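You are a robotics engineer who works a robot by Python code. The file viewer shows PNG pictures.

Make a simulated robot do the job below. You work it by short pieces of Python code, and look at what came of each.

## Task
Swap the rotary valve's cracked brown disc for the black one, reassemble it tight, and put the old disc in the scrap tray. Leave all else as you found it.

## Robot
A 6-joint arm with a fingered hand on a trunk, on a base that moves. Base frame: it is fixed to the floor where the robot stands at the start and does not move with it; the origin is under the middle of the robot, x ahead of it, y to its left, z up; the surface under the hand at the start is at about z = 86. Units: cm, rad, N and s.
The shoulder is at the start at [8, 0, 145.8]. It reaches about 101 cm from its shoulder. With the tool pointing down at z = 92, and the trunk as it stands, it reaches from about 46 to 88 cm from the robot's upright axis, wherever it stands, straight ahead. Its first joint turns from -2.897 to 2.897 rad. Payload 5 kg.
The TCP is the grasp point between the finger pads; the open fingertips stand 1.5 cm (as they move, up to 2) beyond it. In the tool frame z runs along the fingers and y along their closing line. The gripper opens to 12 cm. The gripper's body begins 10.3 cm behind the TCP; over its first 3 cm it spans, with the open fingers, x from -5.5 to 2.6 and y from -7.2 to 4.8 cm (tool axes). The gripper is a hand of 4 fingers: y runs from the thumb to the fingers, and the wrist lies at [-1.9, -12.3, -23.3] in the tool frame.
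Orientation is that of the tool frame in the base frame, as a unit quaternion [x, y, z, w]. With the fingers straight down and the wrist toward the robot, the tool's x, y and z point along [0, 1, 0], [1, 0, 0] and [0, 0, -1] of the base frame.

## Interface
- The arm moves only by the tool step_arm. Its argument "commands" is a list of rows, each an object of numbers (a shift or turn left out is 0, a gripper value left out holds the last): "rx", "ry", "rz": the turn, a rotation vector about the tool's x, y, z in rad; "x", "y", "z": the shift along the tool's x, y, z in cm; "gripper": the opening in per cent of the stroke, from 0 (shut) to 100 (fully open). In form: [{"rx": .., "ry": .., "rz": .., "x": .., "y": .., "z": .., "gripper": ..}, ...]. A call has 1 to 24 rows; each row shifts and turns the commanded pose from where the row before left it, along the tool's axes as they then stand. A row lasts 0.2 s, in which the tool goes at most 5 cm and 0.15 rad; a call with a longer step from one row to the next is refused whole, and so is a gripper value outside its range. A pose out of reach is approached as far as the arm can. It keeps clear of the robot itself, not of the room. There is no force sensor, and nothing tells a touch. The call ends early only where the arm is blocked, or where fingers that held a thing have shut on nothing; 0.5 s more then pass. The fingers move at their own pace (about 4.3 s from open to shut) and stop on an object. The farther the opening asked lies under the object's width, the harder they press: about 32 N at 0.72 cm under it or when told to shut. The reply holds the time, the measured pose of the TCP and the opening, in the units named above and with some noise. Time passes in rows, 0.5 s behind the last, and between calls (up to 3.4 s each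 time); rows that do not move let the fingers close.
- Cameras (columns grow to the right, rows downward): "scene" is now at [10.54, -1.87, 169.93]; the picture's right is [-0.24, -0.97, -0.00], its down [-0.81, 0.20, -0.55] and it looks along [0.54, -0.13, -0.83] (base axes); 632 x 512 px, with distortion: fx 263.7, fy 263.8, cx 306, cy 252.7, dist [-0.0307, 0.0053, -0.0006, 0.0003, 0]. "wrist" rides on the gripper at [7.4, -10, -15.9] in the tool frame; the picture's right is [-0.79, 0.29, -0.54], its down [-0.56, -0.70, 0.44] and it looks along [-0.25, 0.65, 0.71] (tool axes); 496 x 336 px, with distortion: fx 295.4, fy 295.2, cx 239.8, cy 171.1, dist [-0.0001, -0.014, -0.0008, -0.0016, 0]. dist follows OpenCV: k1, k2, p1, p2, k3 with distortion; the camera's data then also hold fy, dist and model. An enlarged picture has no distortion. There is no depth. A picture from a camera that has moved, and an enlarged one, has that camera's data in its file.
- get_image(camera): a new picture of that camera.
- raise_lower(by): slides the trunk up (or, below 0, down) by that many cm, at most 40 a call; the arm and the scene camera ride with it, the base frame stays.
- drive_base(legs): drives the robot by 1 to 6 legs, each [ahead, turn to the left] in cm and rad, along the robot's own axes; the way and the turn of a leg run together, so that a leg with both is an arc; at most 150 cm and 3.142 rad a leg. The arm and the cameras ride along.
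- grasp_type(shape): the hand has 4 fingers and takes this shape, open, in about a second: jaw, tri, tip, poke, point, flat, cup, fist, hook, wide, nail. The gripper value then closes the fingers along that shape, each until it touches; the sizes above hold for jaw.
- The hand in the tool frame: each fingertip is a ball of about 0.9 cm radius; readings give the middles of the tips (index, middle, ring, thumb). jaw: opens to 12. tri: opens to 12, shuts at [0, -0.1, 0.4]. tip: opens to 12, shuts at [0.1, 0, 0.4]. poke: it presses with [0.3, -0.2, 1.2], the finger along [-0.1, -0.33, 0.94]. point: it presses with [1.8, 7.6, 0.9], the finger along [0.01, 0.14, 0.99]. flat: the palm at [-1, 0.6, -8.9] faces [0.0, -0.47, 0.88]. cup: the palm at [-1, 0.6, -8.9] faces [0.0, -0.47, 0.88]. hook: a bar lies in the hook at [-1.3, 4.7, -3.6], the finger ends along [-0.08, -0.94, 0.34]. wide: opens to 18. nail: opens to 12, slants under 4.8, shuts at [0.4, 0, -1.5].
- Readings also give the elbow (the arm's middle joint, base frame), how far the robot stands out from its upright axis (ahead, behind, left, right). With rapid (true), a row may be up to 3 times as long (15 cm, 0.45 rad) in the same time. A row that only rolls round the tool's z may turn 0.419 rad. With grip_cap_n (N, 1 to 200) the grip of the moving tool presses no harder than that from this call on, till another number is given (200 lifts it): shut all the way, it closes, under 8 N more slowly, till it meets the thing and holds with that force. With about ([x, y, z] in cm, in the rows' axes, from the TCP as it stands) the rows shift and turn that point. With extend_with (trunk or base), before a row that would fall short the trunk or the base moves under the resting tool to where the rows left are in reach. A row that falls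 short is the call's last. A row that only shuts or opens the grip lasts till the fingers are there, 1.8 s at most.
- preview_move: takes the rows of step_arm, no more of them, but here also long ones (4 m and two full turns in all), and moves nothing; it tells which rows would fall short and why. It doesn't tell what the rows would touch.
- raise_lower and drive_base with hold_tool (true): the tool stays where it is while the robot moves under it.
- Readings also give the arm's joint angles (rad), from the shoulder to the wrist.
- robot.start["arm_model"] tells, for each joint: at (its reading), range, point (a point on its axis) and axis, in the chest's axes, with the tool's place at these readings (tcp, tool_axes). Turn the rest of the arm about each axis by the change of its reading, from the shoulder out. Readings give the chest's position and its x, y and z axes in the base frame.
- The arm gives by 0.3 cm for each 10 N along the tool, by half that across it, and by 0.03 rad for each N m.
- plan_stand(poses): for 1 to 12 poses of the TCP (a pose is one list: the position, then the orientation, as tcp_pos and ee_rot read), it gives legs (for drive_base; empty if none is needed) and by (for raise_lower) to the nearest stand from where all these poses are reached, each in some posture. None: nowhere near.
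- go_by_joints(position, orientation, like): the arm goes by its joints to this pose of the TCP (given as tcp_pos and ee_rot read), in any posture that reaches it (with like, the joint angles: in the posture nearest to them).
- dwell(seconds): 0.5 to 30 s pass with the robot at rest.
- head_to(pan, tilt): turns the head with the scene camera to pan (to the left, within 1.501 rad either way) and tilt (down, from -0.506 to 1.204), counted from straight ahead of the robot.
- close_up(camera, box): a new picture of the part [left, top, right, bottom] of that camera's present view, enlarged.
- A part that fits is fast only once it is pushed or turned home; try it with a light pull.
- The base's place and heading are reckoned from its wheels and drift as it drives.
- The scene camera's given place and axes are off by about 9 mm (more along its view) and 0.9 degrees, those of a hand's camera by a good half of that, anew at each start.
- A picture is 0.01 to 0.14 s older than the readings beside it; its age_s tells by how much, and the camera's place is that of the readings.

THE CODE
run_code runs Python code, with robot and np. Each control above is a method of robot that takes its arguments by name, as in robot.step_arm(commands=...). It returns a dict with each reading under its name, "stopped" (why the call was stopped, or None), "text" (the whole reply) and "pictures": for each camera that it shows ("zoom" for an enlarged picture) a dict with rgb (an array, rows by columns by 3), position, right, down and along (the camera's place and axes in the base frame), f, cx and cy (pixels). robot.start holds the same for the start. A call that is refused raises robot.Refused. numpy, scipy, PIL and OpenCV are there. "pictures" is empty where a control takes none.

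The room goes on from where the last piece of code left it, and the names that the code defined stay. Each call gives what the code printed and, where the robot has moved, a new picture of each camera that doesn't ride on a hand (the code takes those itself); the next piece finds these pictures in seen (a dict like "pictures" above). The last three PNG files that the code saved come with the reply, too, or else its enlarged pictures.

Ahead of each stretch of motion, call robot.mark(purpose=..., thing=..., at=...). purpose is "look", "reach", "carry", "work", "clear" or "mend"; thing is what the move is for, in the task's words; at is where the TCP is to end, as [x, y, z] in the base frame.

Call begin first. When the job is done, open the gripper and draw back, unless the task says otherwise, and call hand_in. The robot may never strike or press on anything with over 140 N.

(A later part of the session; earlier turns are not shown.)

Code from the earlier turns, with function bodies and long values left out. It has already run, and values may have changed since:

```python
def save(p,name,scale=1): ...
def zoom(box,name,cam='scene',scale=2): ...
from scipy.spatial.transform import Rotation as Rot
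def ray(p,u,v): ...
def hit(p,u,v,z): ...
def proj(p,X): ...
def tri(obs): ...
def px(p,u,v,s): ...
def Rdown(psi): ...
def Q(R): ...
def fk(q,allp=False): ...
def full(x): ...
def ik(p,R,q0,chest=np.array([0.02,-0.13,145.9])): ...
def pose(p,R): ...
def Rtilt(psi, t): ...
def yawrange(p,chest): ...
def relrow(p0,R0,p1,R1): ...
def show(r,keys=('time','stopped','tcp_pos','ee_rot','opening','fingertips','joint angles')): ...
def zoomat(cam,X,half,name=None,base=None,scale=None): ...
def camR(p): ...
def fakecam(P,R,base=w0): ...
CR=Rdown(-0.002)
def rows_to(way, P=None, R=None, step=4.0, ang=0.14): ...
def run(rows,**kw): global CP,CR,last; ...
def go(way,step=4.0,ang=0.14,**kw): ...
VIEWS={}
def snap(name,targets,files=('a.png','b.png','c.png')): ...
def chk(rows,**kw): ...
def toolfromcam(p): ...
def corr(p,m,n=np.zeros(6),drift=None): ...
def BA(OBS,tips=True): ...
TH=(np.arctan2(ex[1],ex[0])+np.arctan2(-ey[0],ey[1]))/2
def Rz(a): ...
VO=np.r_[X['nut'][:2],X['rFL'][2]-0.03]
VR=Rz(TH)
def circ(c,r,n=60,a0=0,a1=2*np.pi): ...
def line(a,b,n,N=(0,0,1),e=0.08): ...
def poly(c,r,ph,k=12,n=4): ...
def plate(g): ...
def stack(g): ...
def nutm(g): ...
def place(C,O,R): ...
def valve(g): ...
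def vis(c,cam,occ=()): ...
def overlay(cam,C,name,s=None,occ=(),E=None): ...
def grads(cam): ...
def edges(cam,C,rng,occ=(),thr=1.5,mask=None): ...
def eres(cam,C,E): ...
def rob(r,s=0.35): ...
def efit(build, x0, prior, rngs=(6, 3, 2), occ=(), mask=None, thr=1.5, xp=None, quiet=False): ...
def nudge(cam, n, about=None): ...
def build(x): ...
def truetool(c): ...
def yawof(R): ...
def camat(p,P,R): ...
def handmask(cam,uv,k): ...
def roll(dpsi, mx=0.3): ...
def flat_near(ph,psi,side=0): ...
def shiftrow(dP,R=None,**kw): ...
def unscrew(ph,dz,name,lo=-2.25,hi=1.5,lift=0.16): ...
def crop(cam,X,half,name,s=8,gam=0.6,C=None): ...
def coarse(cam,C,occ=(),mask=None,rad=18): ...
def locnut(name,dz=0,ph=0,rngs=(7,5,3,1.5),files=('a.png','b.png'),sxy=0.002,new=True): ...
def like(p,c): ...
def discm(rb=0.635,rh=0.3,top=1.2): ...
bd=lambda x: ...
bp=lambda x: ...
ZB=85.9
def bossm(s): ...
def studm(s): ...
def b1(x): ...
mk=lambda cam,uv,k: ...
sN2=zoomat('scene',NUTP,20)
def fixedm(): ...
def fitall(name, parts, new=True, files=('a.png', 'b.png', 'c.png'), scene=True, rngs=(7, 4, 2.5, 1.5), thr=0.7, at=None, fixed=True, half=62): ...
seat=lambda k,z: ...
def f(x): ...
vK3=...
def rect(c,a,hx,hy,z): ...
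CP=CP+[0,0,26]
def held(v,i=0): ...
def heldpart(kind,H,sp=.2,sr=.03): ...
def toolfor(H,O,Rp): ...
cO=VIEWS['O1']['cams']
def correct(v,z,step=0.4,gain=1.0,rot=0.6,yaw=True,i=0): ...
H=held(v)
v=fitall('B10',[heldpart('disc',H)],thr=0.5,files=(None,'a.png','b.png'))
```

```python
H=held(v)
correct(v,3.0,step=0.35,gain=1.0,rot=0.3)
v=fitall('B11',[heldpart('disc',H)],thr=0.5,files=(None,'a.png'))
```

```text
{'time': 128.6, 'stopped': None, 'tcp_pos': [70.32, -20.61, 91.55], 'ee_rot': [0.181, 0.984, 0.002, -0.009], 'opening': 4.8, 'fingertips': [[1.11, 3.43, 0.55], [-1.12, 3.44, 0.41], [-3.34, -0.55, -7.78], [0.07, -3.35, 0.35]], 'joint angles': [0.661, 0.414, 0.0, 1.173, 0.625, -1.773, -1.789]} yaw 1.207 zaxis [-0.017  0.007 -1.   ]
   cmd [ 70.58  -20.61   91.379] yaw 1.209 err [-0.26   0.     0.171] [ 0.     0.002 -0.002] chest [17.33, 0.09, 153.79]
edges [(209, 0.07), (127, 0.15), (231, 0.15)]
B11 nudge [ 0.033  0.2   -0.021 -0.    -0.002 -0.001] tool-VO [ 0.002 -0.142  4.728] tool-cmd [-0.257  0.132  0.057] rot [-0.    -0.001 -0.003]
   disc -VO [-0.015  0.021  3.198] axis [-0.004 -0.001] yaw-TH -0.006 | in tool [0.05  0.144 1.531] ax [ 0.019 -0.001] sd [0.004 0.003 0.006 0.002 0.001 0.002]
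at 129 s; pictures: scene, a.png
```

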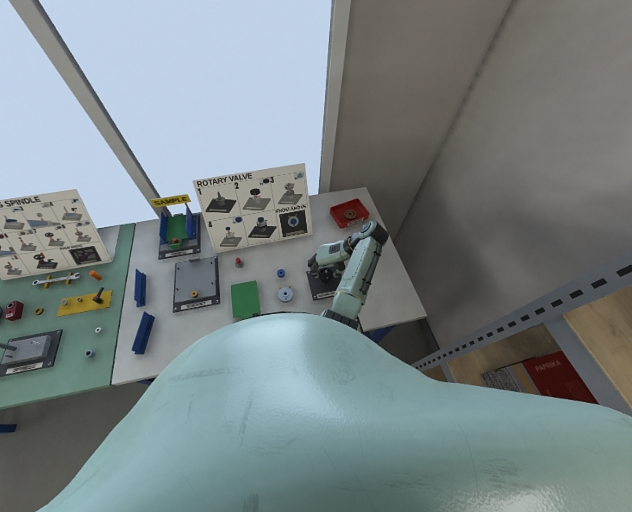

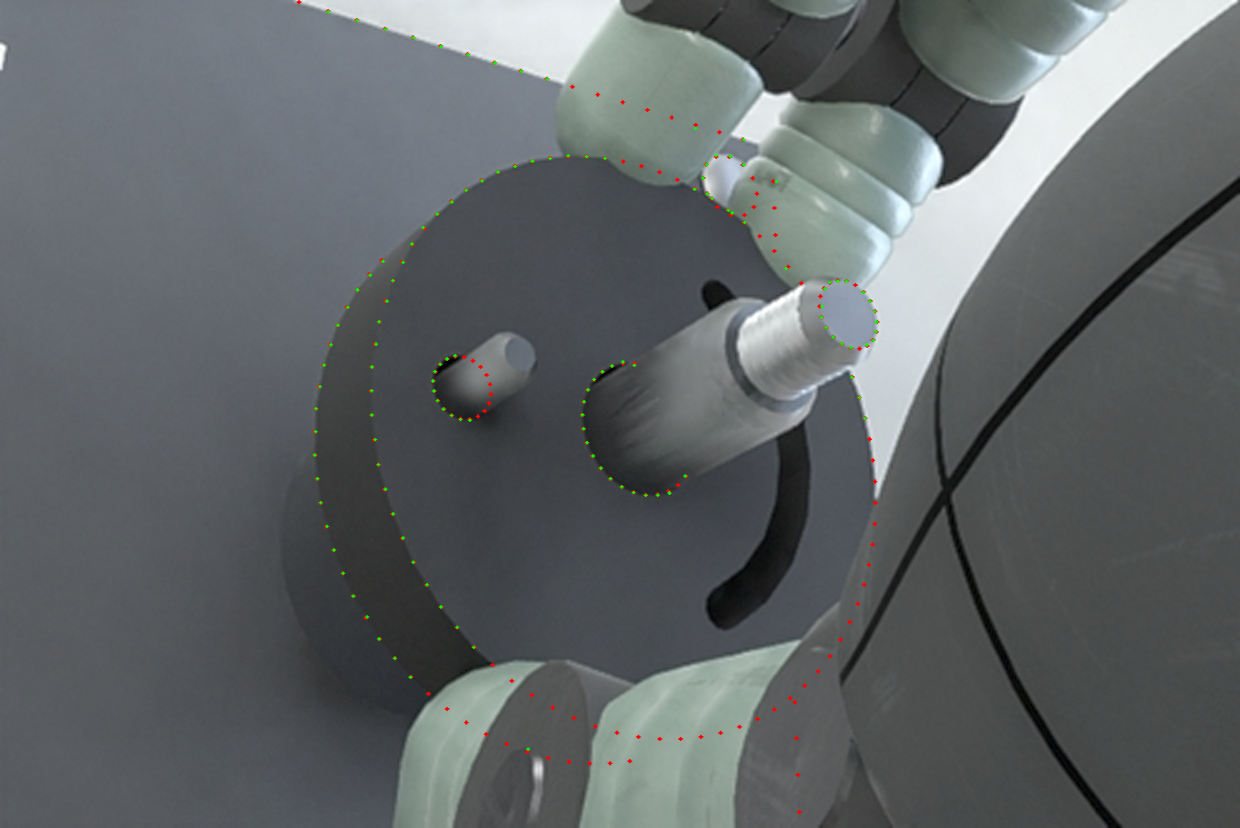

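```python
robot.mark(purpose='clear',thing='black disc',at=[70.4,-20.3,97])
run([dict(gripper=62)]+rows_to([(CP+[0,0,3.5],Rdown(1.21),62,1.8),([70.3,-19.8,97.2],Rdown(1.23),62,2.5)]))
vs=fitall('B12',[('disc',VO+[0,0,3.205],VR,[.05,.05,.05],[.01,.01,.03])],thr=0.5,files=(None,'b.png'))
robot.mark(purpose='reach',thing='silver cap',at=[67.35,-4.35,87.45])
rows=rows_to([([69,-12,97],Rdown(1.27),62,3.2),([67.8,-6.5,94.5],Rdown(1.3),62,3.2),([67.35,-4.4,91],Rdown(1.3),62,2.2),([67.35,-4.35,88.8],Rdown(1.3),58,1.2),([67.35,-4.35,88.0],Rdown(1.3),56,0.5)])
if chk(rows): run(rows)
```

```text
{'time': 131.0, 'stopped': None, 'tcp_pos': [69.88, -19.92, 97.19], 'ee_rot': [0.17, 0.985, -0.001, 0.002], 'opening': 7.65, 'fingertips': [[1.2, 4.55, 0.44], [-1.05, 4.67, 0.39], [-3.3, -0.96, -6.46], [0.0, -4.76, 0.35]], 'joint angles': [0.654, 0.386, 0.0, 1.388, 0.656, -1.916, -1.7]} yaw 1.229 zaxis [ 0.004 -0.003 -1.   ]
   cmd [ 70.3 -19.8  97.2] yaw 1.230 err [-0.42 -0.12 -0.01] [-0.003 -0.004 -0.001] chest [17.34, 0.09, 153.78]
edges [(251, 0.1), (205, 0.1), (264, 0.14)]
B12 nudge [-0.043  0.214  0.014 -0.    -0.003 -0.   ] tool-VO [-0.405  0.649 10.472] tool-cmd [-0.385  0.113 -0.02 ] rot [-0.002 -0.005  0.   ]
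   disc -VO [-0.019  0.011  3.191] axis [-0.003 -0.001] yaw-TH -0.006 | in tool [-0.537 -0.468  7.285] ax [-0.003 -0.003] sd [0.004 0.003 0.007 0.001 0.001 0.002]
preview: every row is in reach
{'time': 133.7, 'stopped': None, 'tcp_pos': [67.05, -4.38, 88.18], 'ee_rot': [0.135, 0.991, -0.001, -0.001], 'opening': 6.62, 'fingertips': [[1.06, 4.35, 0.53], [-1.1, 4.17, 0.51], [-3.35, -0.86, -6.59], [0.0, -4.24, 0.39]], 'joint angles': [0.398, 0.138, 0.0, 1.471, 0.642, -1.677, -1.646]} yaw 1.300 zaxis [-0.002 -0.002 -1.   ]
   cmd [67.35 -4.35 88.  ] yaw 1.300 err [-0.3  -0.03  0.18] [-0.002  0.002  0.   ] chest [17.34, 0.08, 153.78]
at 134 s; pictures: scene, b.png
```

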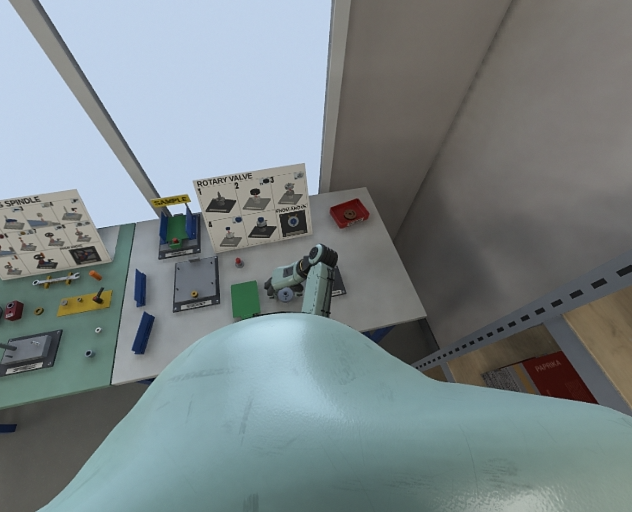

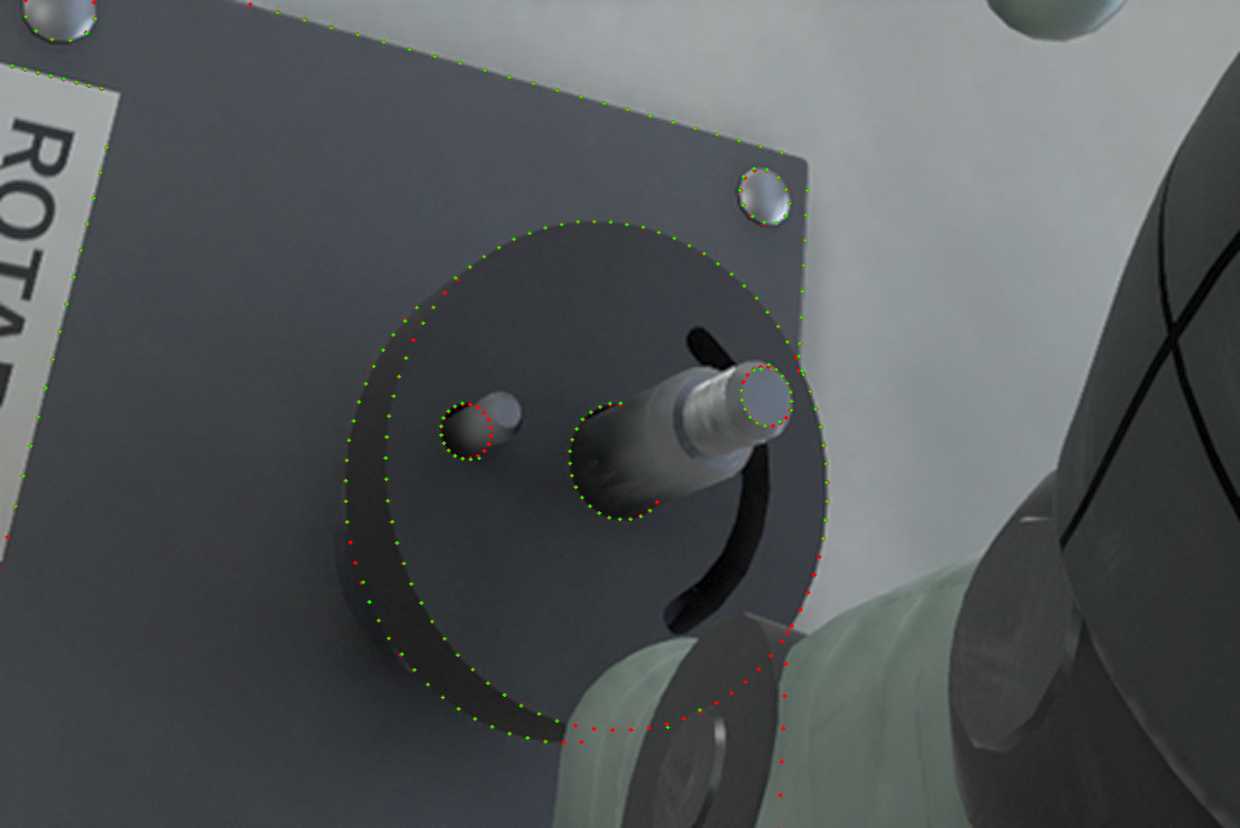

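```python
v=fitall('K4',[('cap',vK3['poses'][0][0],vK3['poses'][0][1],[.3,.3,.15],[.002,.002,.1])],fixed=False,files=(None,'a.png'))
```

```text
edges [(177, 0.1), (178, 0.11), (212, 0.1)]
K4 nudge [-0.043  0.171 -0.114 -0.    -0.001  0.001] tool-VO [-3.098 15.981  1.375] tool-cmd [-0.128 -0.006  0.083] rot [-0.003  0.001 -0.003]
   cap -VO [-2.822 16.115 -0.759] axis [-0.001 -0.001] yaw-TH -0.111 | in tool [-0.23   0.21   2.133] ax [ 0.001 -0.004] sd [0.106 0.101 0.09  0.002 0.002 0.003]
at 134 s; pictures: a.png
```

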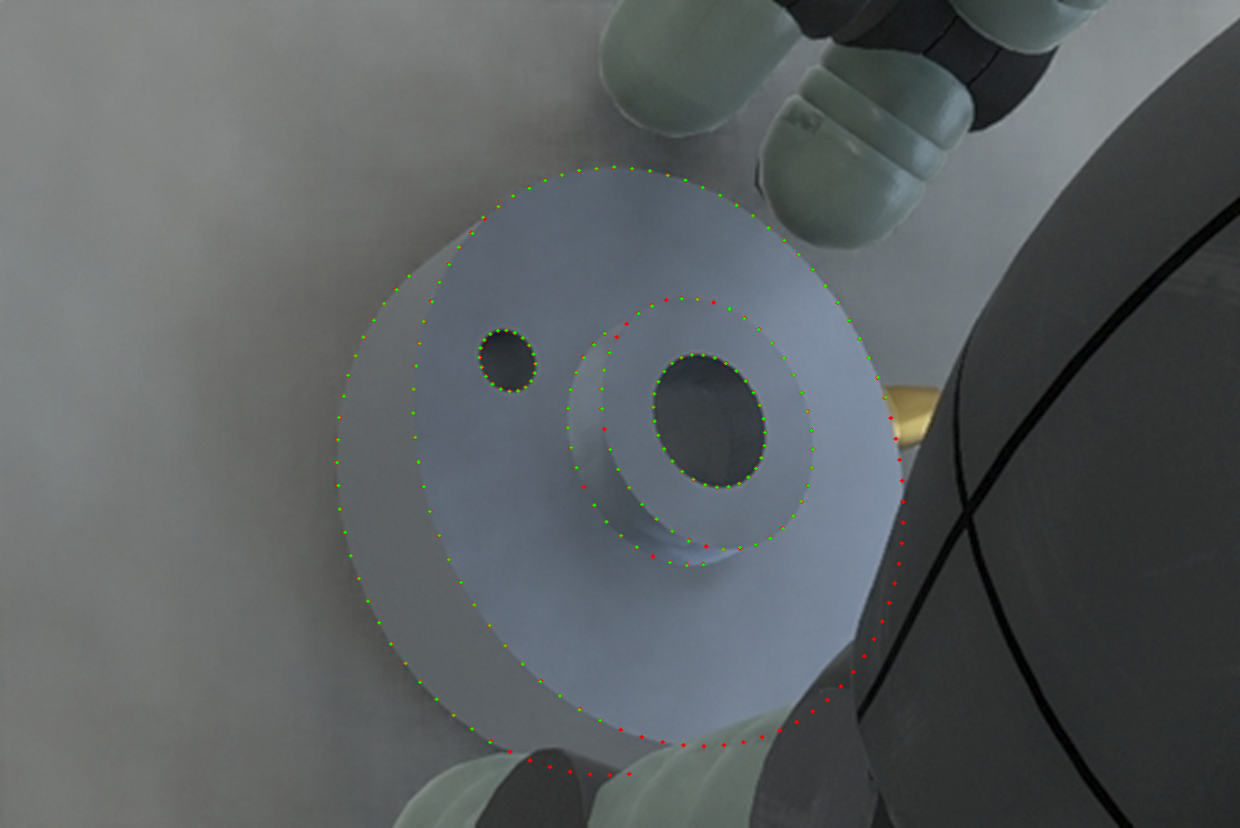

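```python
run([dict(x=-0.2,y=0.18,z=0.35,gripper=54),dict(z=0.23,gripper=50),dict(gripper=0)],grip_cap_n=15)
v=fitall('K5',[('cap',v['poses'][0][0],v['poses'][0][1],[.3,.3,.15],[.02,.02,.1])],fixed=False,files=(None,'a.png'))
H=held(v)
if H[0][2]<1.7 and np.hypot(*H[0][:2])<0.35:
    robot.mark(purpose='carry',thing='silver cap (back onto the spindle)',at=[70.4,-20.5,92.6])
    ERR=np.array([-0.2,0.1,-0.05])
    Pt,Rt=toolfor(H,VO+[0,0,8.1],VR);Pt=Pt-ERR;Rt=Rdown(yawof(Rt));print(Pt,yawof(Rt))
    rows=rows_to([(CP+[0,0,0.6],CR,None),(CP+[0,-0.4,3],CR,None,1.3),([68,-7.5,95],Rdown(1.32),None,2.6),([69.2,-13,97.5],Rdown(1.35),None,3),(Pt+[-0.1,1.0,1.1],Rt,None,2.3),(Pt,Rt,None,0.55)])
    if chk(rows): run(rows)
```

```text
{'time': 135.3, 'stopped': None, 'tcp_pos': [67.35, -4.11, 87.57], 'ee_rot': [0.135, 0.991, -0.001, -0.001], 'opening': 4.96, 'fingertips': [[1.16, 3.4, 0.44], [-1.12, 3.41, 0.46], [-3.3, -0.81, -7.41], [0.17, -3.29, 0.29]], 'joint angles': [0.391, 0.143, 0.0, 1.447, 0.642, -1.658, -1.651]} yaw 1.300 zaxis [-0.002 -0.002 -1.   ]
   cmd [67.591 -4.23  87.42 ] yaw 1.300 err [-0.241  0.12   0.15 ] [-0.002  0.002  0.   ] chest [17.34, 0.09, 153.78]
edges [(164, 0.12), (166, 0.11), (197, 0.12)]
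K5 nudge [ 0.015  0.1   -0.045  0.001 -0.    -0.001] tool-VO [-2.949 16.217  0.721] tool-cmd [-0.219  0.11   0.009] rot [-0.002  0.001 -0.003]
   cap -VO [-2.799 16.349 -0.801] axis [-0.001  0.001] yaw-TH -0.118 | in tool [-0.109  0.172  1.522] ax [ 0.002 -0.002] sd [0.107 0.101 0.092 0.003 0.003 0.003]
[ 70.389 -20.587  96.38 ] 1.4153195297339916
preview: every row is in reach
{'time': 138.7, 'stopped': None, 'tcp_pos': [70.08, -20.52, 96.47], 'ee_rot': [0.079, 0.997, 0.001, 0.0], 'opening': 4.94, 'fingertips': [[1.16, 3.4, 0.44], [-1.12, 3.41, 0.46], [-3.27, -0.5, -7.82], [0.0, -3.28, 0.3]], 'joint angles': [0.641, 0.456, 0.0, 1.25, 0.62, -1.965, -1.883]} yaw 1.413 zaxis [ 0.     0.002 -1.   ]
   cmd [ 70.389 -20.587  96.38 ] yaw 1.415 err [-0.309  0.067  0.09 ] [ 0.002 -0.    -0.003] chest [17.36, 0.05, 153.78]
at 139 s; pictures: scene, a.png
```

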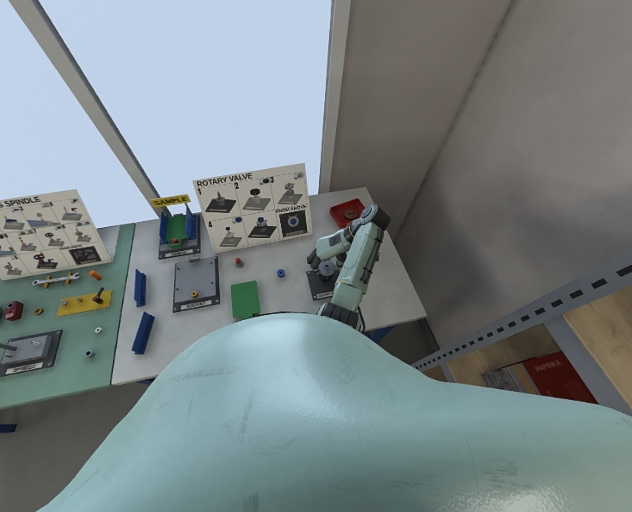

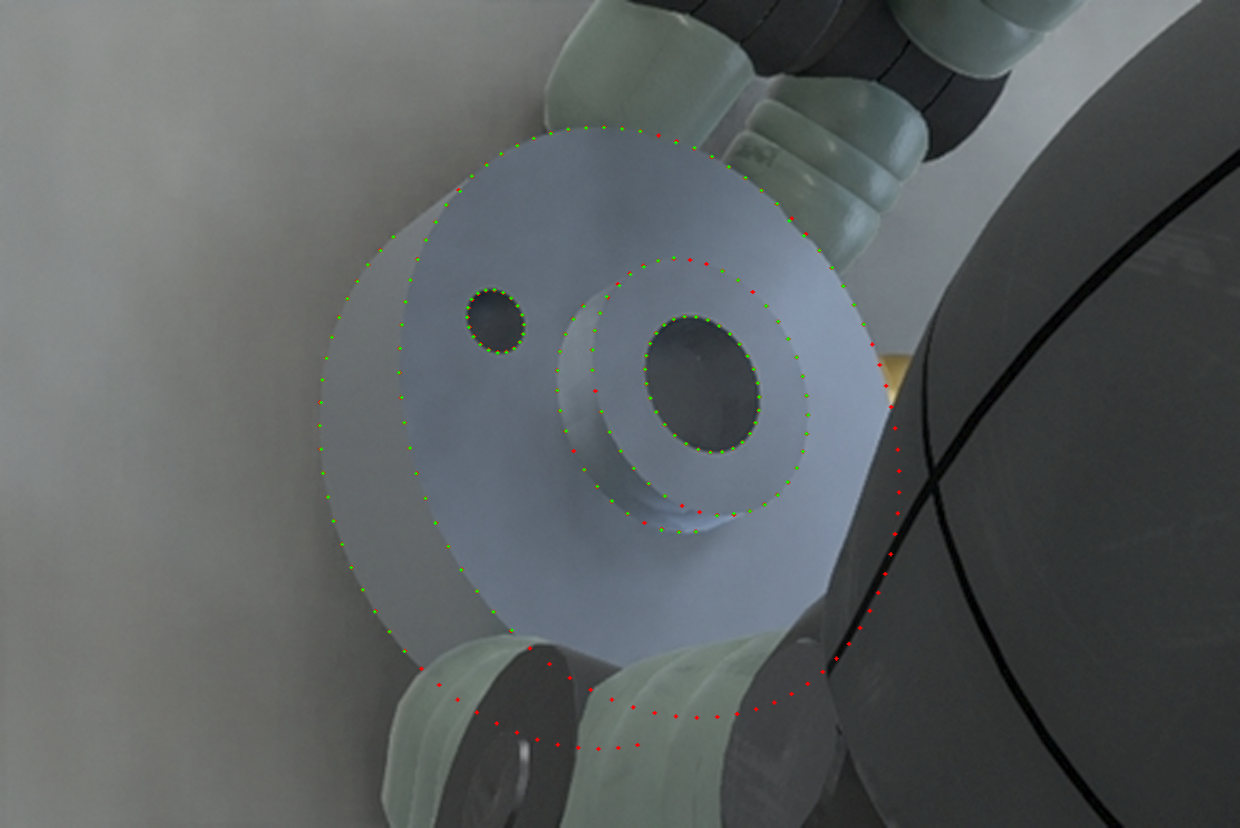

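```python
DS=('disc',VO+[-0.019,0.012,3.2],Rz(TH-0.006),[.004,.004,.004],[.001,.001,.003])
v=fitall('K6',[heldpart('cap',H),DS],thr=0.5,files=(None,'a.png','b.png'));H=held(v)
```

```text
edges [(345, 0.12), (248, 0.14), (368, 0.14)]
K6 nudge [-0.05   0.151  0.061 -0.    -0.002 -0.   ] tool-VO [-0.172 -0.035  9.635] tool-cmd [-0.241  0.215 -0.037] rot [ 0.004 -0.002 -0.003]
   cap -VO [-0.026  0.105  8.117] axis [ 0.001 -0.005] yaw-TH 0.008 | in tool [-0.119  0.155  1.518] ax [-0.003 -0.001] sd [0.007 0.006 0.011 0.001 0.001 0.001]
   disc -VO [-0.021  0.009  3.199] axis [-0.001 -0.   ] yaw-TH -0.006 | in tool [-0.132  0.042  6.436] ax [-0.001  0.003] sd [0.003 0.003 0.004 0.001 0.001 0.002]
at 139 s; pictures: a.png, b.png
```

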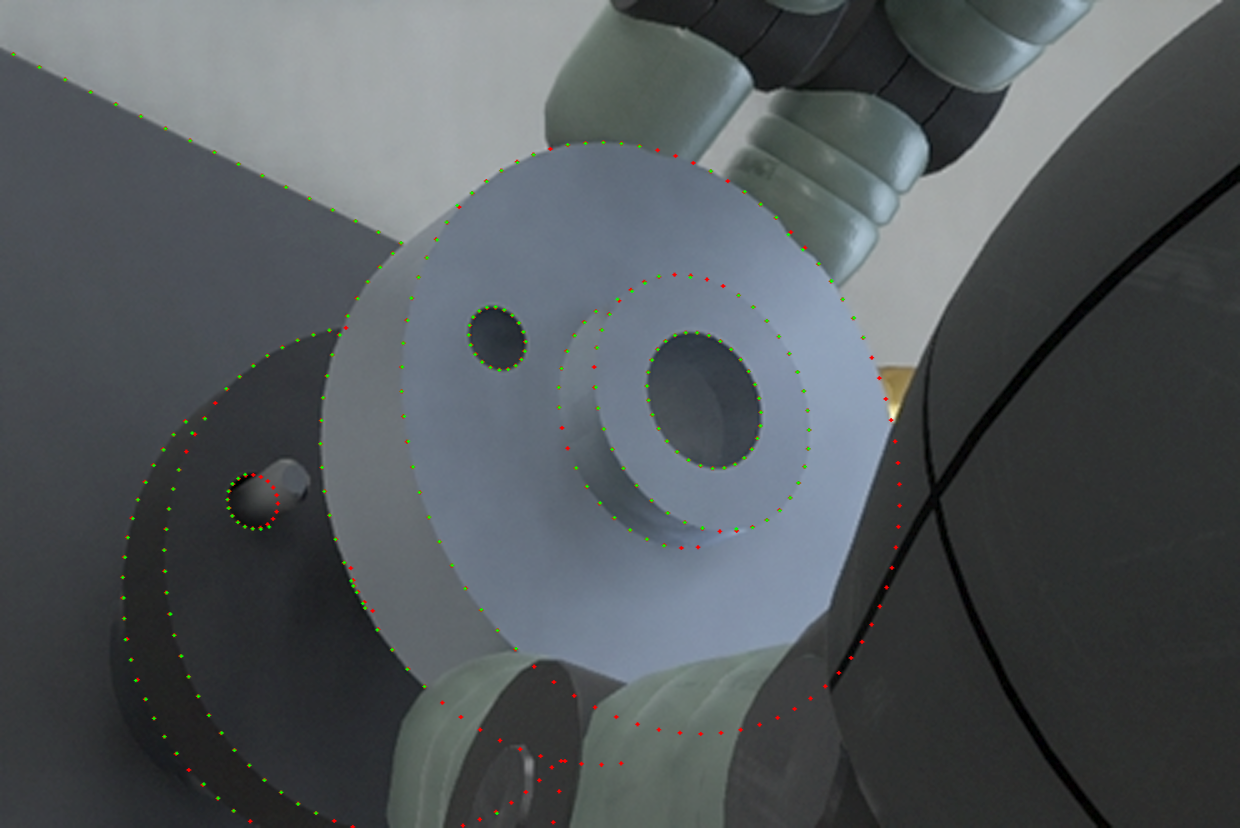

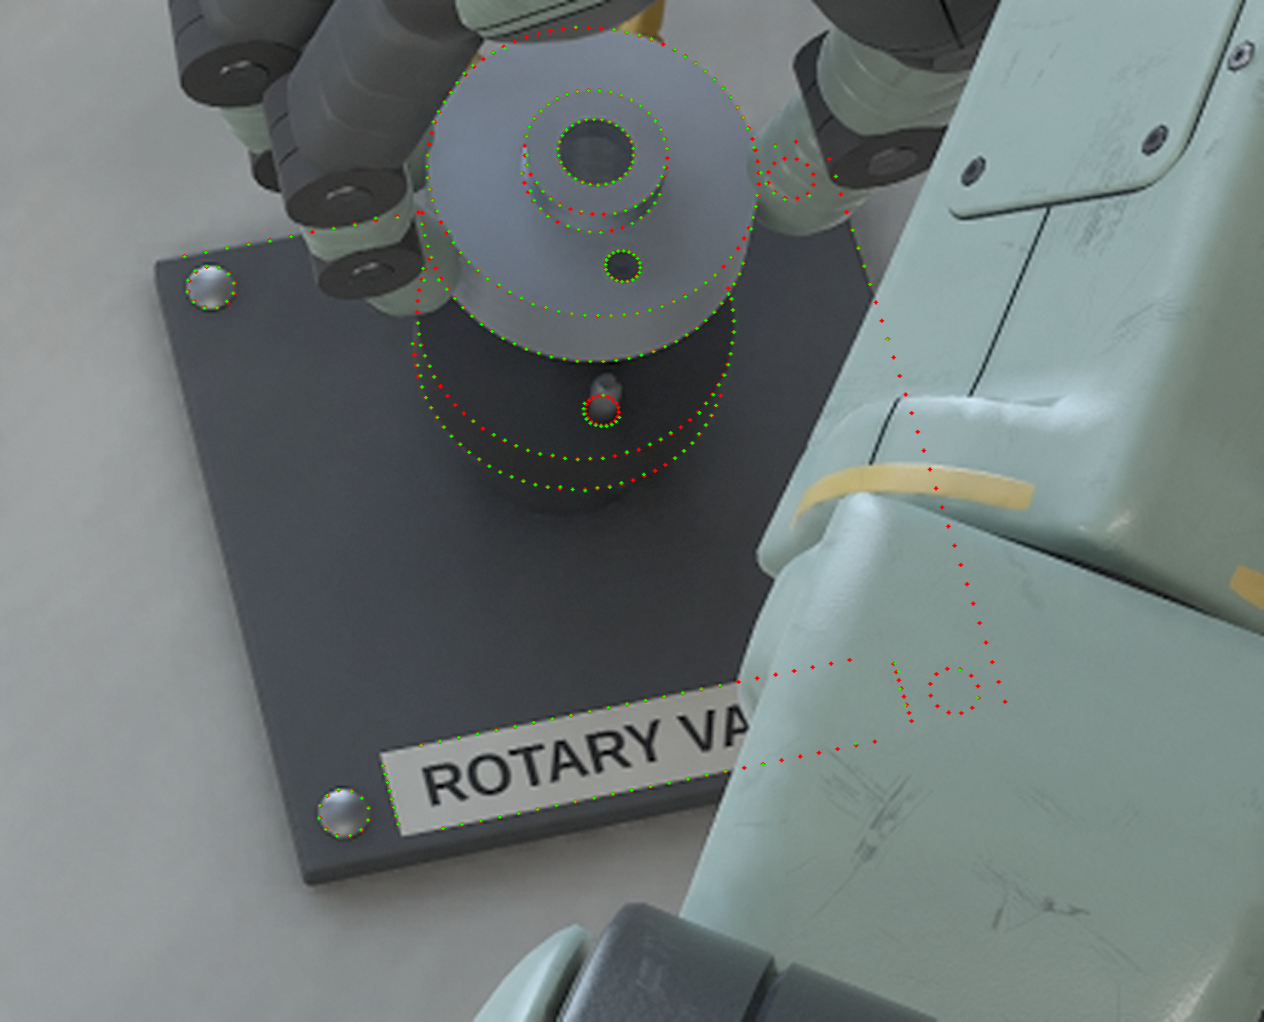

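```python
correct(v,6.8,rot=0)
v=fitall('K7',[heldpart('cap',H),DS],thr=0.5,files=(None,'a.png'));H=held(v)
if np.hypot(*(v['poses'][0][0]-VO)[:2])<0.11:
    correct(v,5.65,step=0.25,gain=0.8,rot=0,yaw=False)
    v=fitall('K8',[heldpart('cap',H),DS],thr=0.5,files=(None,'b.png'));H=held(v)
```

```text
{'time': 139.9, 'stopped': None, 'tcp_pos': [70.19, -20.65, 95.1], 'ee_rot': [0.079, 0.997, 0.001, 0.0], 'opening': 4.9, 'fingertips': [[1.16, 3.4, 0.44], [-1.19, 3.54, 0.3], [-3.27, -0.5, -7.82], [0.12, -3.34, 0.33]], 'joint angles': [0.642, 0.461, 0.0, 1.203, 0.609, -1.93, -1.909]} yaw 1.413 zaxis [ 0.     0.002 -1.   ]
   cmd [ 70.415 -20.691  95.063] yaw 1.409 err [-0.225  0.041  0.037] [ 0.002 -0.     0.003] chest [17.35, 0.07, 153.78]
edges [(327, 0.11), (236, 0.11), (360, 0.12)]
K7 nudge [-0.231  0.259 -0.044  0.001 -0.001 -0.001] tool-VO [-0.08  -0.155  8.235] tool-cmd [-0.175  0.199 -0.12 ] rot [0.005 0.    0.004]
   cap -VO [ 0.047 -0.008  6.7  ] axis [ 0.009 -0.006] yaw-TH -0.012 | in tool [-0.103  0.158  1.536] ax [-0.009 -0.   ] sd [0.006 0.006 0.01  0.001 0.001 0.001]
   disc -VO [-0.023  0.006  3.199] axis [-0.001 -0.   ] yaw-TH -0.003 | in tool [-0.035  0.145  5.037] ax [0.002 0.004] sd [0.003 0.003 0.004 0.001 0.001 0.002]
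{'time': 141.1, 'stopped': None, 'tcp_pos': [70.14, -20.64, 93.81], 'ee_rot': [0.079, 0.997, 0.001, 0.0], 'opening': 4.82, 'fingertips': [[1.16, 3.4, 0.44], [-1.19, 3.48, 0.5], [-3.27, -0.5, -7.82], [0.04, -3.27, 0.31]], 'joint angles': [0.642, 0.459, 0.0, 1.173, 0.602, -1.906, -1.93]} yaw 1.413 zaxis [ 0.     0.002 -1.   ]
   cmd [ 70.377 -20.684  94.013] yaw 1.409 err [-0.237  0.044 -0.203] [ 0.002 -0.     0.003] chest [17.37, 0.07, 153.78]
edges [(315, 0.14), (228, 0.13), (342, 0.12)]
K8 nudge [-0.128  0.143 -0.122  0.002 -0.001 -0.001] tool-VO [-0.209 -0.153  7.11 ] tool-cmd [-0.266  0.194 -0.195] rot [ 0.005 -0.001  0.005]
   cap -VO [-0.052 -0.013  5.57 ] axis [ 0.004 -0.006] yaw-TH 0.004 | in tool [-0.133  0.155  1.54 ] ax [-0.005 -0.   ] sd [0.005 0.005 0.009 0.001 0.001 0.001]
   disc -VO [-0.024  0.007  3.199] axis [-0.001 -0.   ] yaw-TH -0.006 | in tool [-0.156  0.169  3.912] ax [0.    0.004] sd [0.003 0.003 0.004 0.001 0.001 0.003]
at 141 s; pictures: scene, a.png, b.png
```

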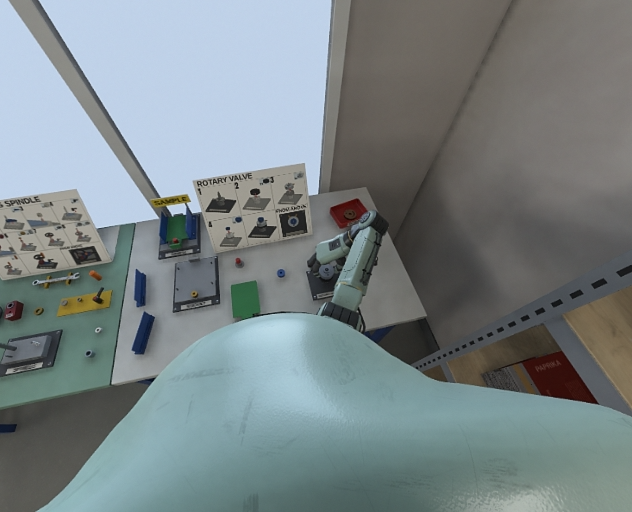

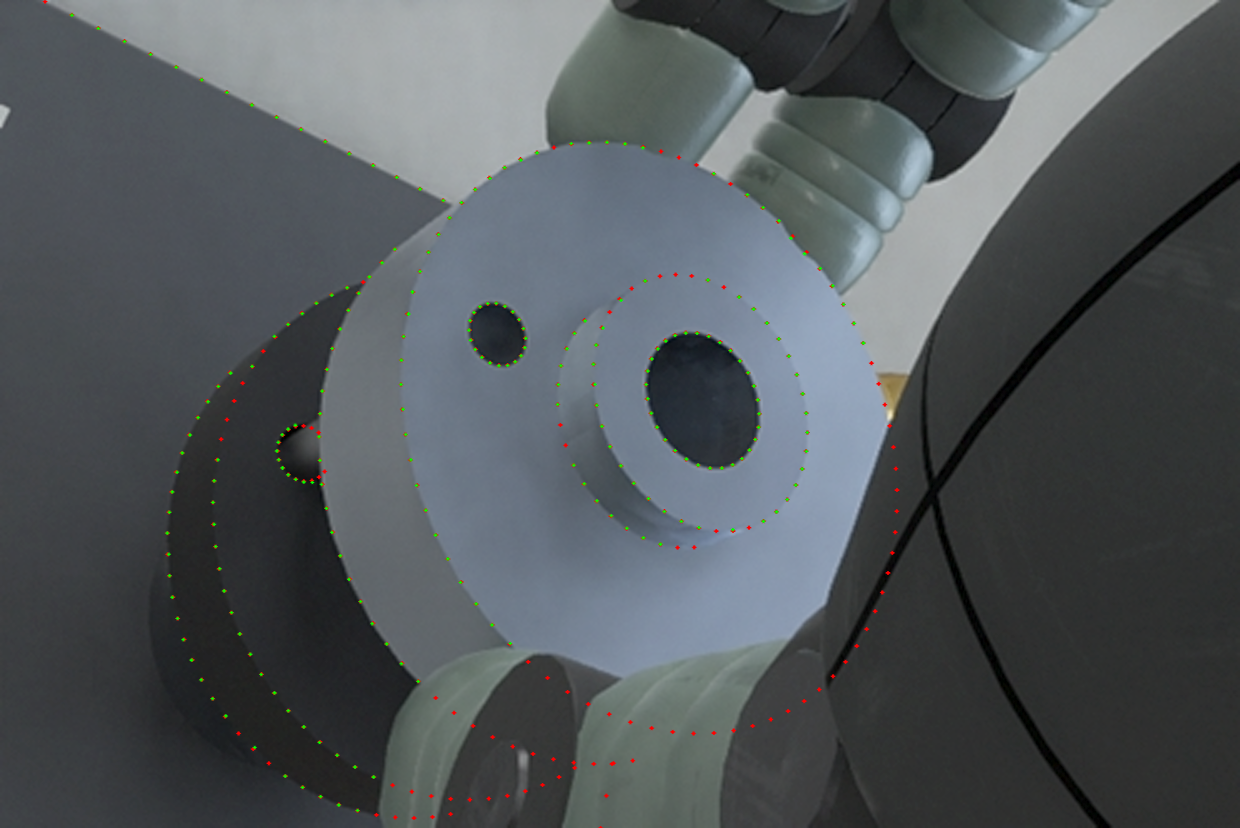

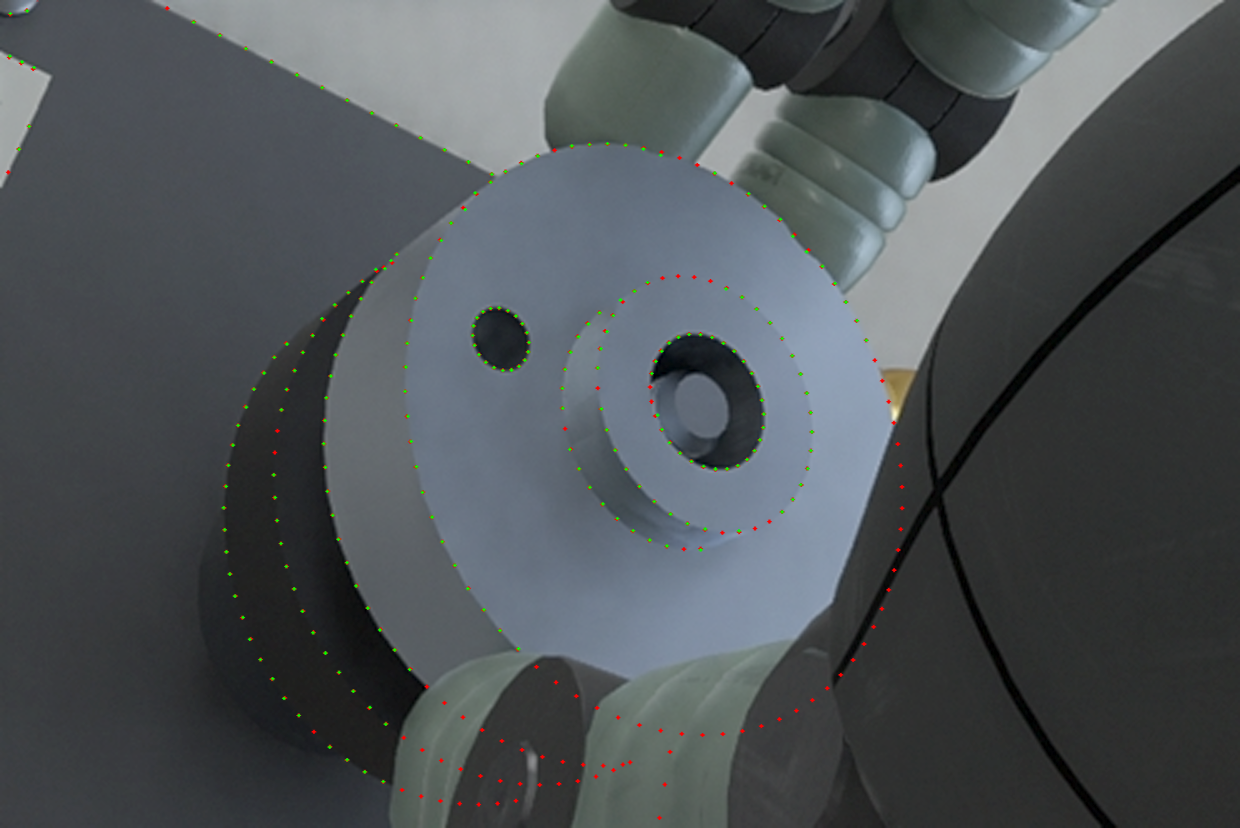

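```python
correct(v,4.2,step=0.25,gain=1.2,rot=0,yaw=False)
v=fitall('K9',[heldpart('cap',H),DS],thr=0.5,files=(None,'a.png','b.png'));H=held(v)
```

```text
{'time': 142.6, 'stopped': None, 'tcp_pos': [70.04, -20.64, 92.72], 'ee_rot': [0.079, 0.997, 0.001, 0.0], 'opening': 4.82, 'fingertips': [[1.25, 3.42, 0.44], [-1.19, 3.48, 0.5], [-3.27, -0.5, -7.82], [0.04, -3.27, 0.31]], 'joint angles': [0.642, 0.461, 0.0, 1.133, 0.595, -1.874, -1.953]} yaw 1.413 zaxis [ 0.     0.002 -1.   ]
   cmd [ 70.44  -20.668  92.643] yaw 1.409 err [-0.4    0.028  0.077] [ 0.002 -0.     0.003] chest [17.33, 0.1, 153.79]
edges [(321, 0.15), (233, 0.14), (357, 0.11)]
K9 nudge [-0.057  0.235 -0.078 -0.    -0.     0.001] tool-VO [-0.181 -0.135  5.945] tool-cmd [-0.301  0.197  0.011] rot [ 0.003 -0.002  0.005]
   cap -VO [-0.021  0.008  4.42 ] axis [-0.    -0.001] yaw-TH 0.005 | in tool [-0.134  0.162  1.526] ax [-0.001  0.003] sd [0.003 0.003 0.005 0.001 0.001 0.001]
   disc -VO [-0.016  0.011  3.202] axis [-0. -0.] yaw-TH -0.006 | in tool [-0.137  0.161  2.745] ax [-0.001  0.003] sd [0.002 0.003 0.003 0.001 0.001 0.003]
at 143 s; pictures: scene, a.png, b.png
```

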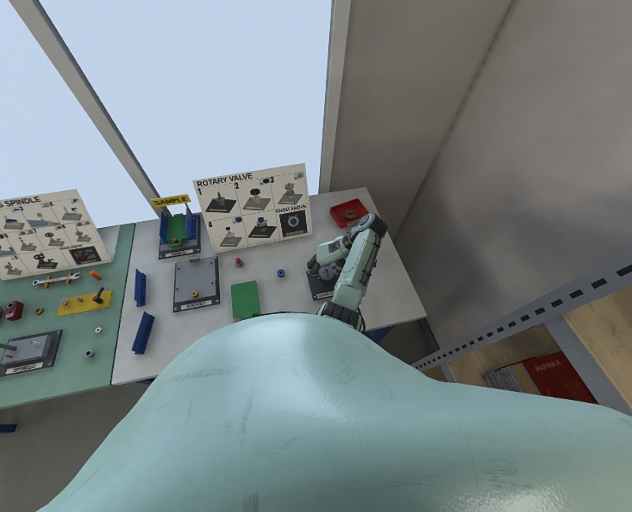

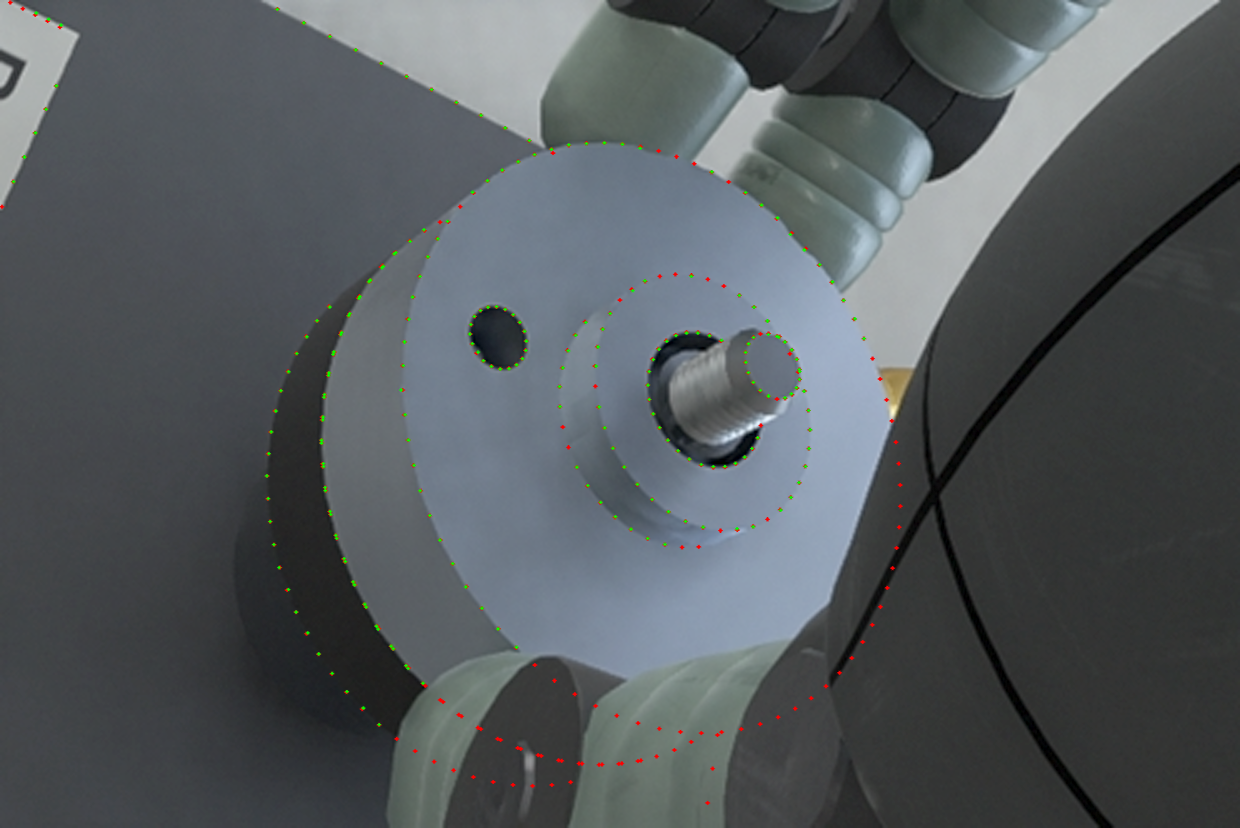

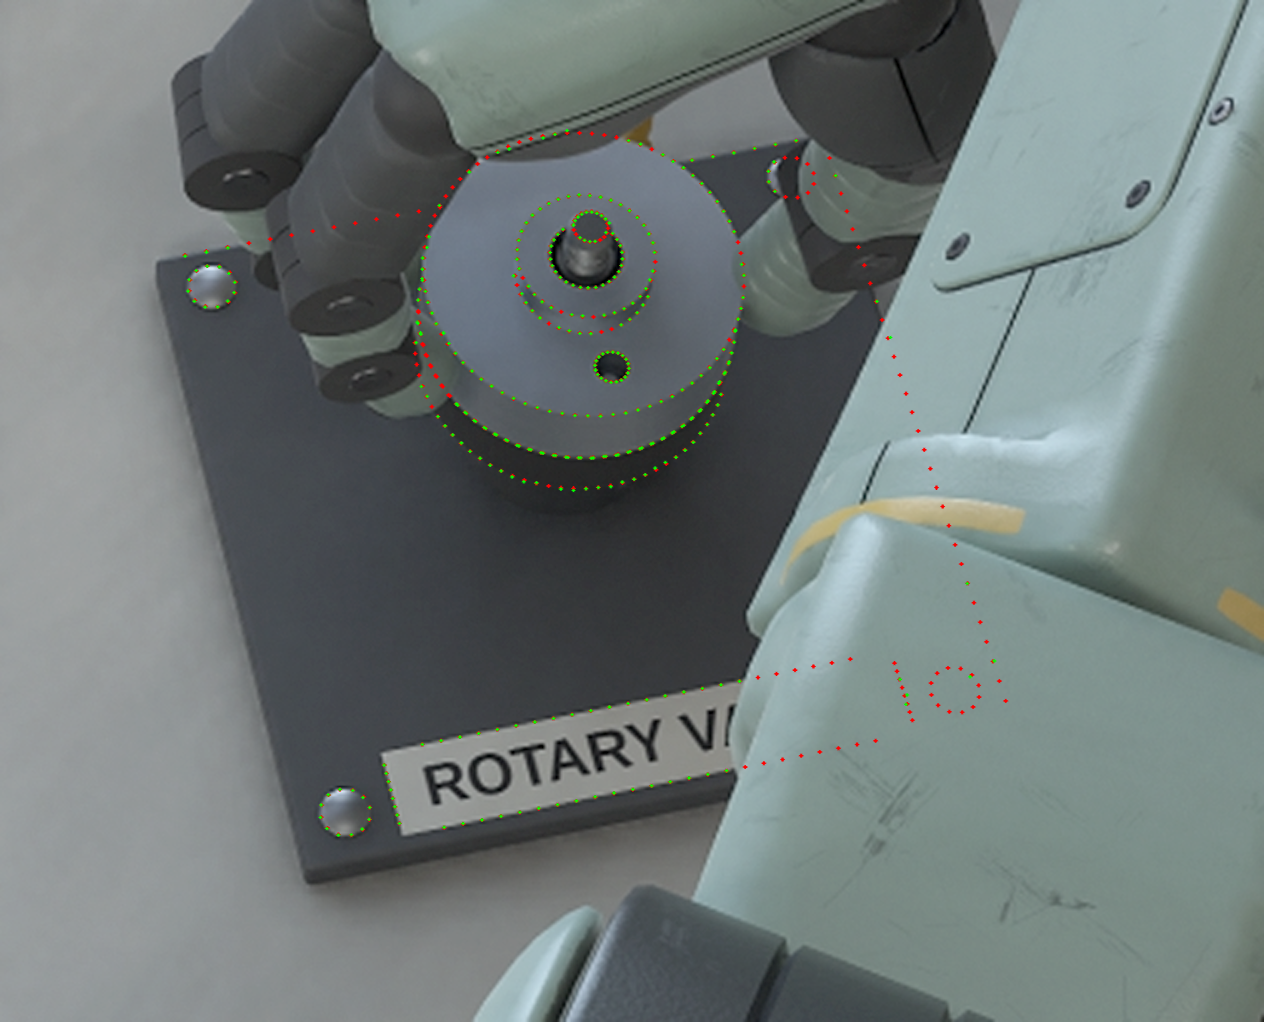

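```python
VIEWS['N2']['z']=VIEWS['N2']['z']*2;VIEWS['N2']['s']=sN2
vN=fitall('N2',[('nut',np.array([76.4,-4.35,ZB]),Rz(1.25-np.pi/12),[.4,.4,.15],[.002,.002,.1])],new=False,fixed=False,files=())
NP_,NR_=vN['poses'][0];psiN=np.arctan2(NR_[1,0],NR_[0,0])+np.pi/12;print(NP_,psiN)
robot.mark(purpose='clear',thing='silver cap',at=[70.6,-20,97])
run([dict(gripper=60)]+rows_to([(CP+[0,0,2.6],CR,60,1.4),([70.7,-19.8,97.2],Rdown(1.38),58,2.5)]))
vs=fitall('K10',[('cap',VO+[0,0,4.411],VR,[.05,.05,.05],[.01,.01,.03]),DS],thr=0.5,files=(None,'b.png'))
CS=('cap',)+vs['poses'][0]+([.004]*3,[.001,.001,.003])
robot.mark(purpose='reach',thing='blue nut',at=[76.5,-4.4,87.5])
xy=NP_[:2]+[0.2,-0.08]
rows=rows_to([([73.5,-12,97],Rdown(1.32),48,3.2),([75.8,-6.5,94.5],Rdown(psiN),44,3.2),(np.r_[xy,91],Rdown(psiN),42,2.2),(np.r_[xy,88.8],Rdown(psiN),40,1.2),(np.r_[xy,88.0],Rdown(psiN),38,0.5)])
if chk(rows): run(rows)
```

```text
edges [(90, 0.07), (90, 0.07), (93, 0.07)]
N2 nudge [ 0.018  0.053 -0.049  0.001 -0.    -0.001] tool-VO [ 6.08  16.108  3.766] tool-cmd [-0.099  0.272  0.035] rot [-0.003 -0.003  0.   ]
   nut -VO [ 6.229 16.13  -0.718] axis [0. 0.] yaw-TH 1.001 | in tool [-0.117  0.076  4.485] ax [-0.004 -0.002] sd [0.111 0.104 0.092 0.002 0.002 0.004]
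[76.549 -4.206 85.99 ] 1.234524537821055
{'time': 144.9, 'stopped': None, 'tcp_pos': [70.01, -19.7, 96.97], 'ee_rot': [0.095, 0.996, 0.001, 0.002], 'opening': 6.8, 'fingertips': [[1.13, 4.29, 0.5], [-1.1, 4.31, 0.49], [-3.33, -0.81, -6.58], [0.05, -4.36, 0.42]], 'joint angles': [0.634, 0.429, 0.0, 1.314, 0.634, -1.969, -1.826]} yaw 1.381 zaxis [ 0.004  0.002 -1.   ]
   cmd [ 70.7 -19.8  97.2] yaw 1.380 err [-0.69  0.1  -0.23] [ 0.002 -0.004  0.001] chest [17.36, 0.06, 153.82]
edges [(368, 0.11), (311, 0.12), (379, 0.11)]
K10 nudge [-0.01   0.248 -0.124  0.001 -0.001  0.002] tool-VO [-0.281  0.83  10.318] tool-cmd [-0.66   0.293 -0.174] rot [-0.002 -0.005  0.   ]
   cap -VO [-0.021  0.003  4.414] axis [0. 0.] yaw-TH 0.008 | in tool [-0.384 -0.758  5.906] ax [-0.005 -0.001] sd [0.003 0.003 0.006 0.001 0.001 0.001]
   disc -VO [-0.016  0.007  3.201] axis [-0.    -0.001] yaw-TH -0.006 | in tool [-0.382 -0.751  7.119] ax [-0.005 -0.002] sd [0.002 0.002 0.003 0.001 0.001 0.003]
preview: every row is in reach
{'time': 147.6, 'stopped': None, 'tcp_pos': [76.33, -4.23, 88.01], 'ee_rot': [0.167, 0.986, 0.001, 0.0], 'opening': 4.33, 'fingertips': [[1.11, 3.13, 0.55], [-1.09, 3.21, 0.49], [-3.33, -0.81, -6.58], [-0.01, -3.34, 0.39]], 'joint angles': [0.333, 0.356, 0.0, 1.161, 0.651, -1.524, -1.599]} yaw 1.235 zaxis [ 0.     0.002 -1.   ]
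   cmd [76.749 -4.286 88.   ] yaw 1.235 err [-0.419  0.056  0.01 ] [ 0.002 -0.     0.001] chest [17.37, 0.01, 153.82]
at 148 s; pictures: scene, b.png
```

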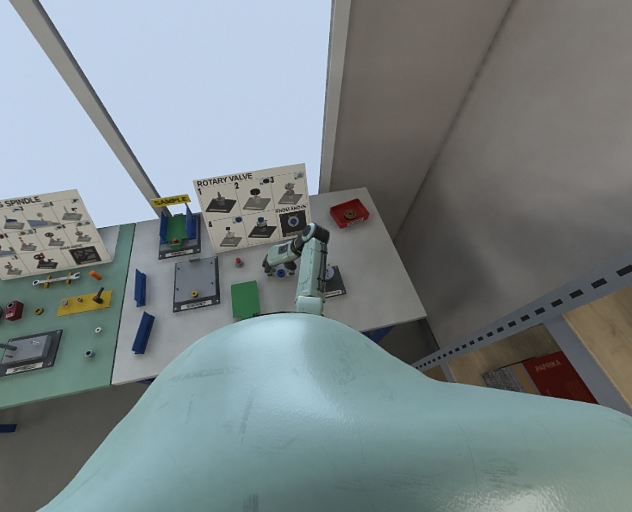

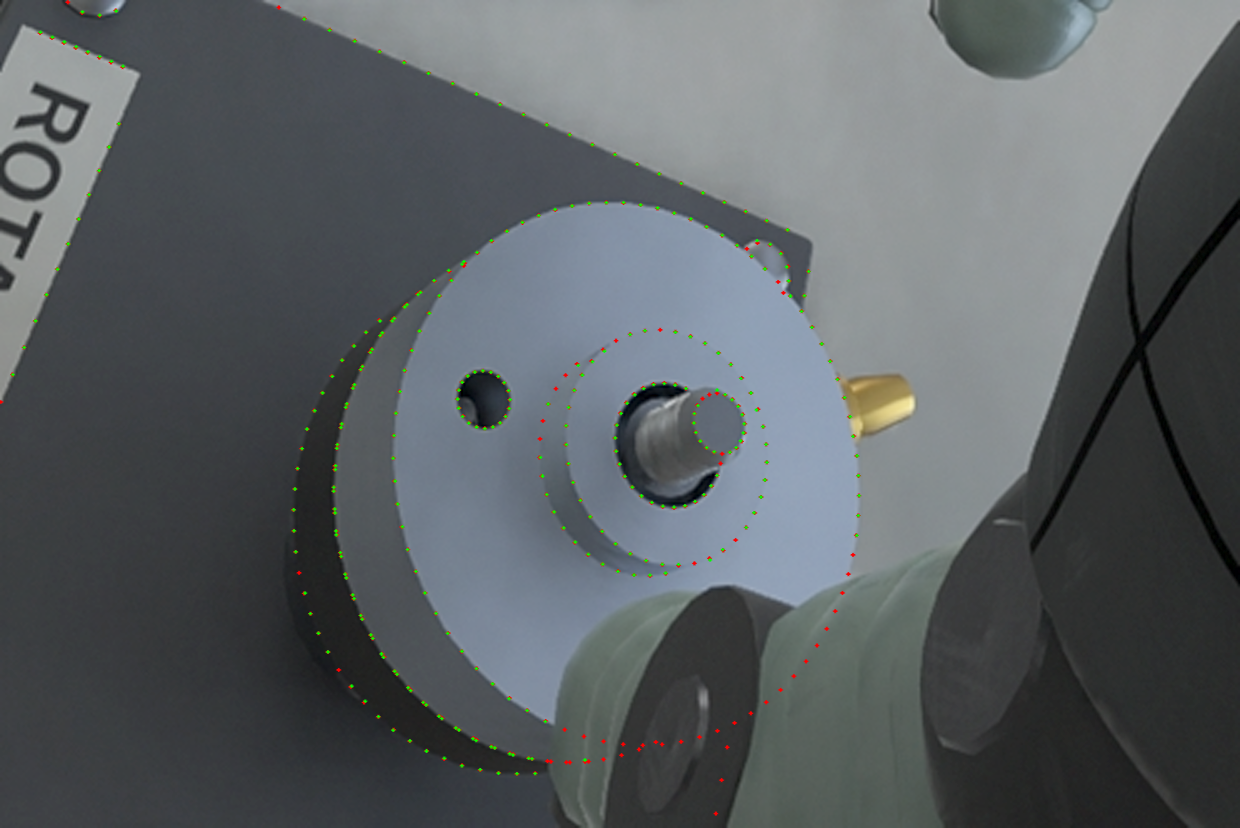

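```python
v=fitall('N3',[('nut',NP_,NR_,[.3,.3,.15],[.002,.002,.1])],fixed=False,files=(None,'a.png'),half=42)
```

```text
edges [(84, 0.11), (90, 0.11), (93, 0.08)]
N3 nudge [ 0.073  0.089 -0.052 -0.     0.    -0.001] tool-VO [ 6.082 16.136  1.243] tool-cmd [-0.347  0.086 -0.049] rot [ 0.003 -0.    -0.   ]
   nut -VO [ 6.241 16.104 -0.705] axis [0. 0.] yaw-TH 0.999 | in tool [-0.162  0.016  1.948] ax [0.001 0.003] sd [0.108 0.101 0.093 0.002 0.002 0.004]
at 148 s; pictures: a.png
```

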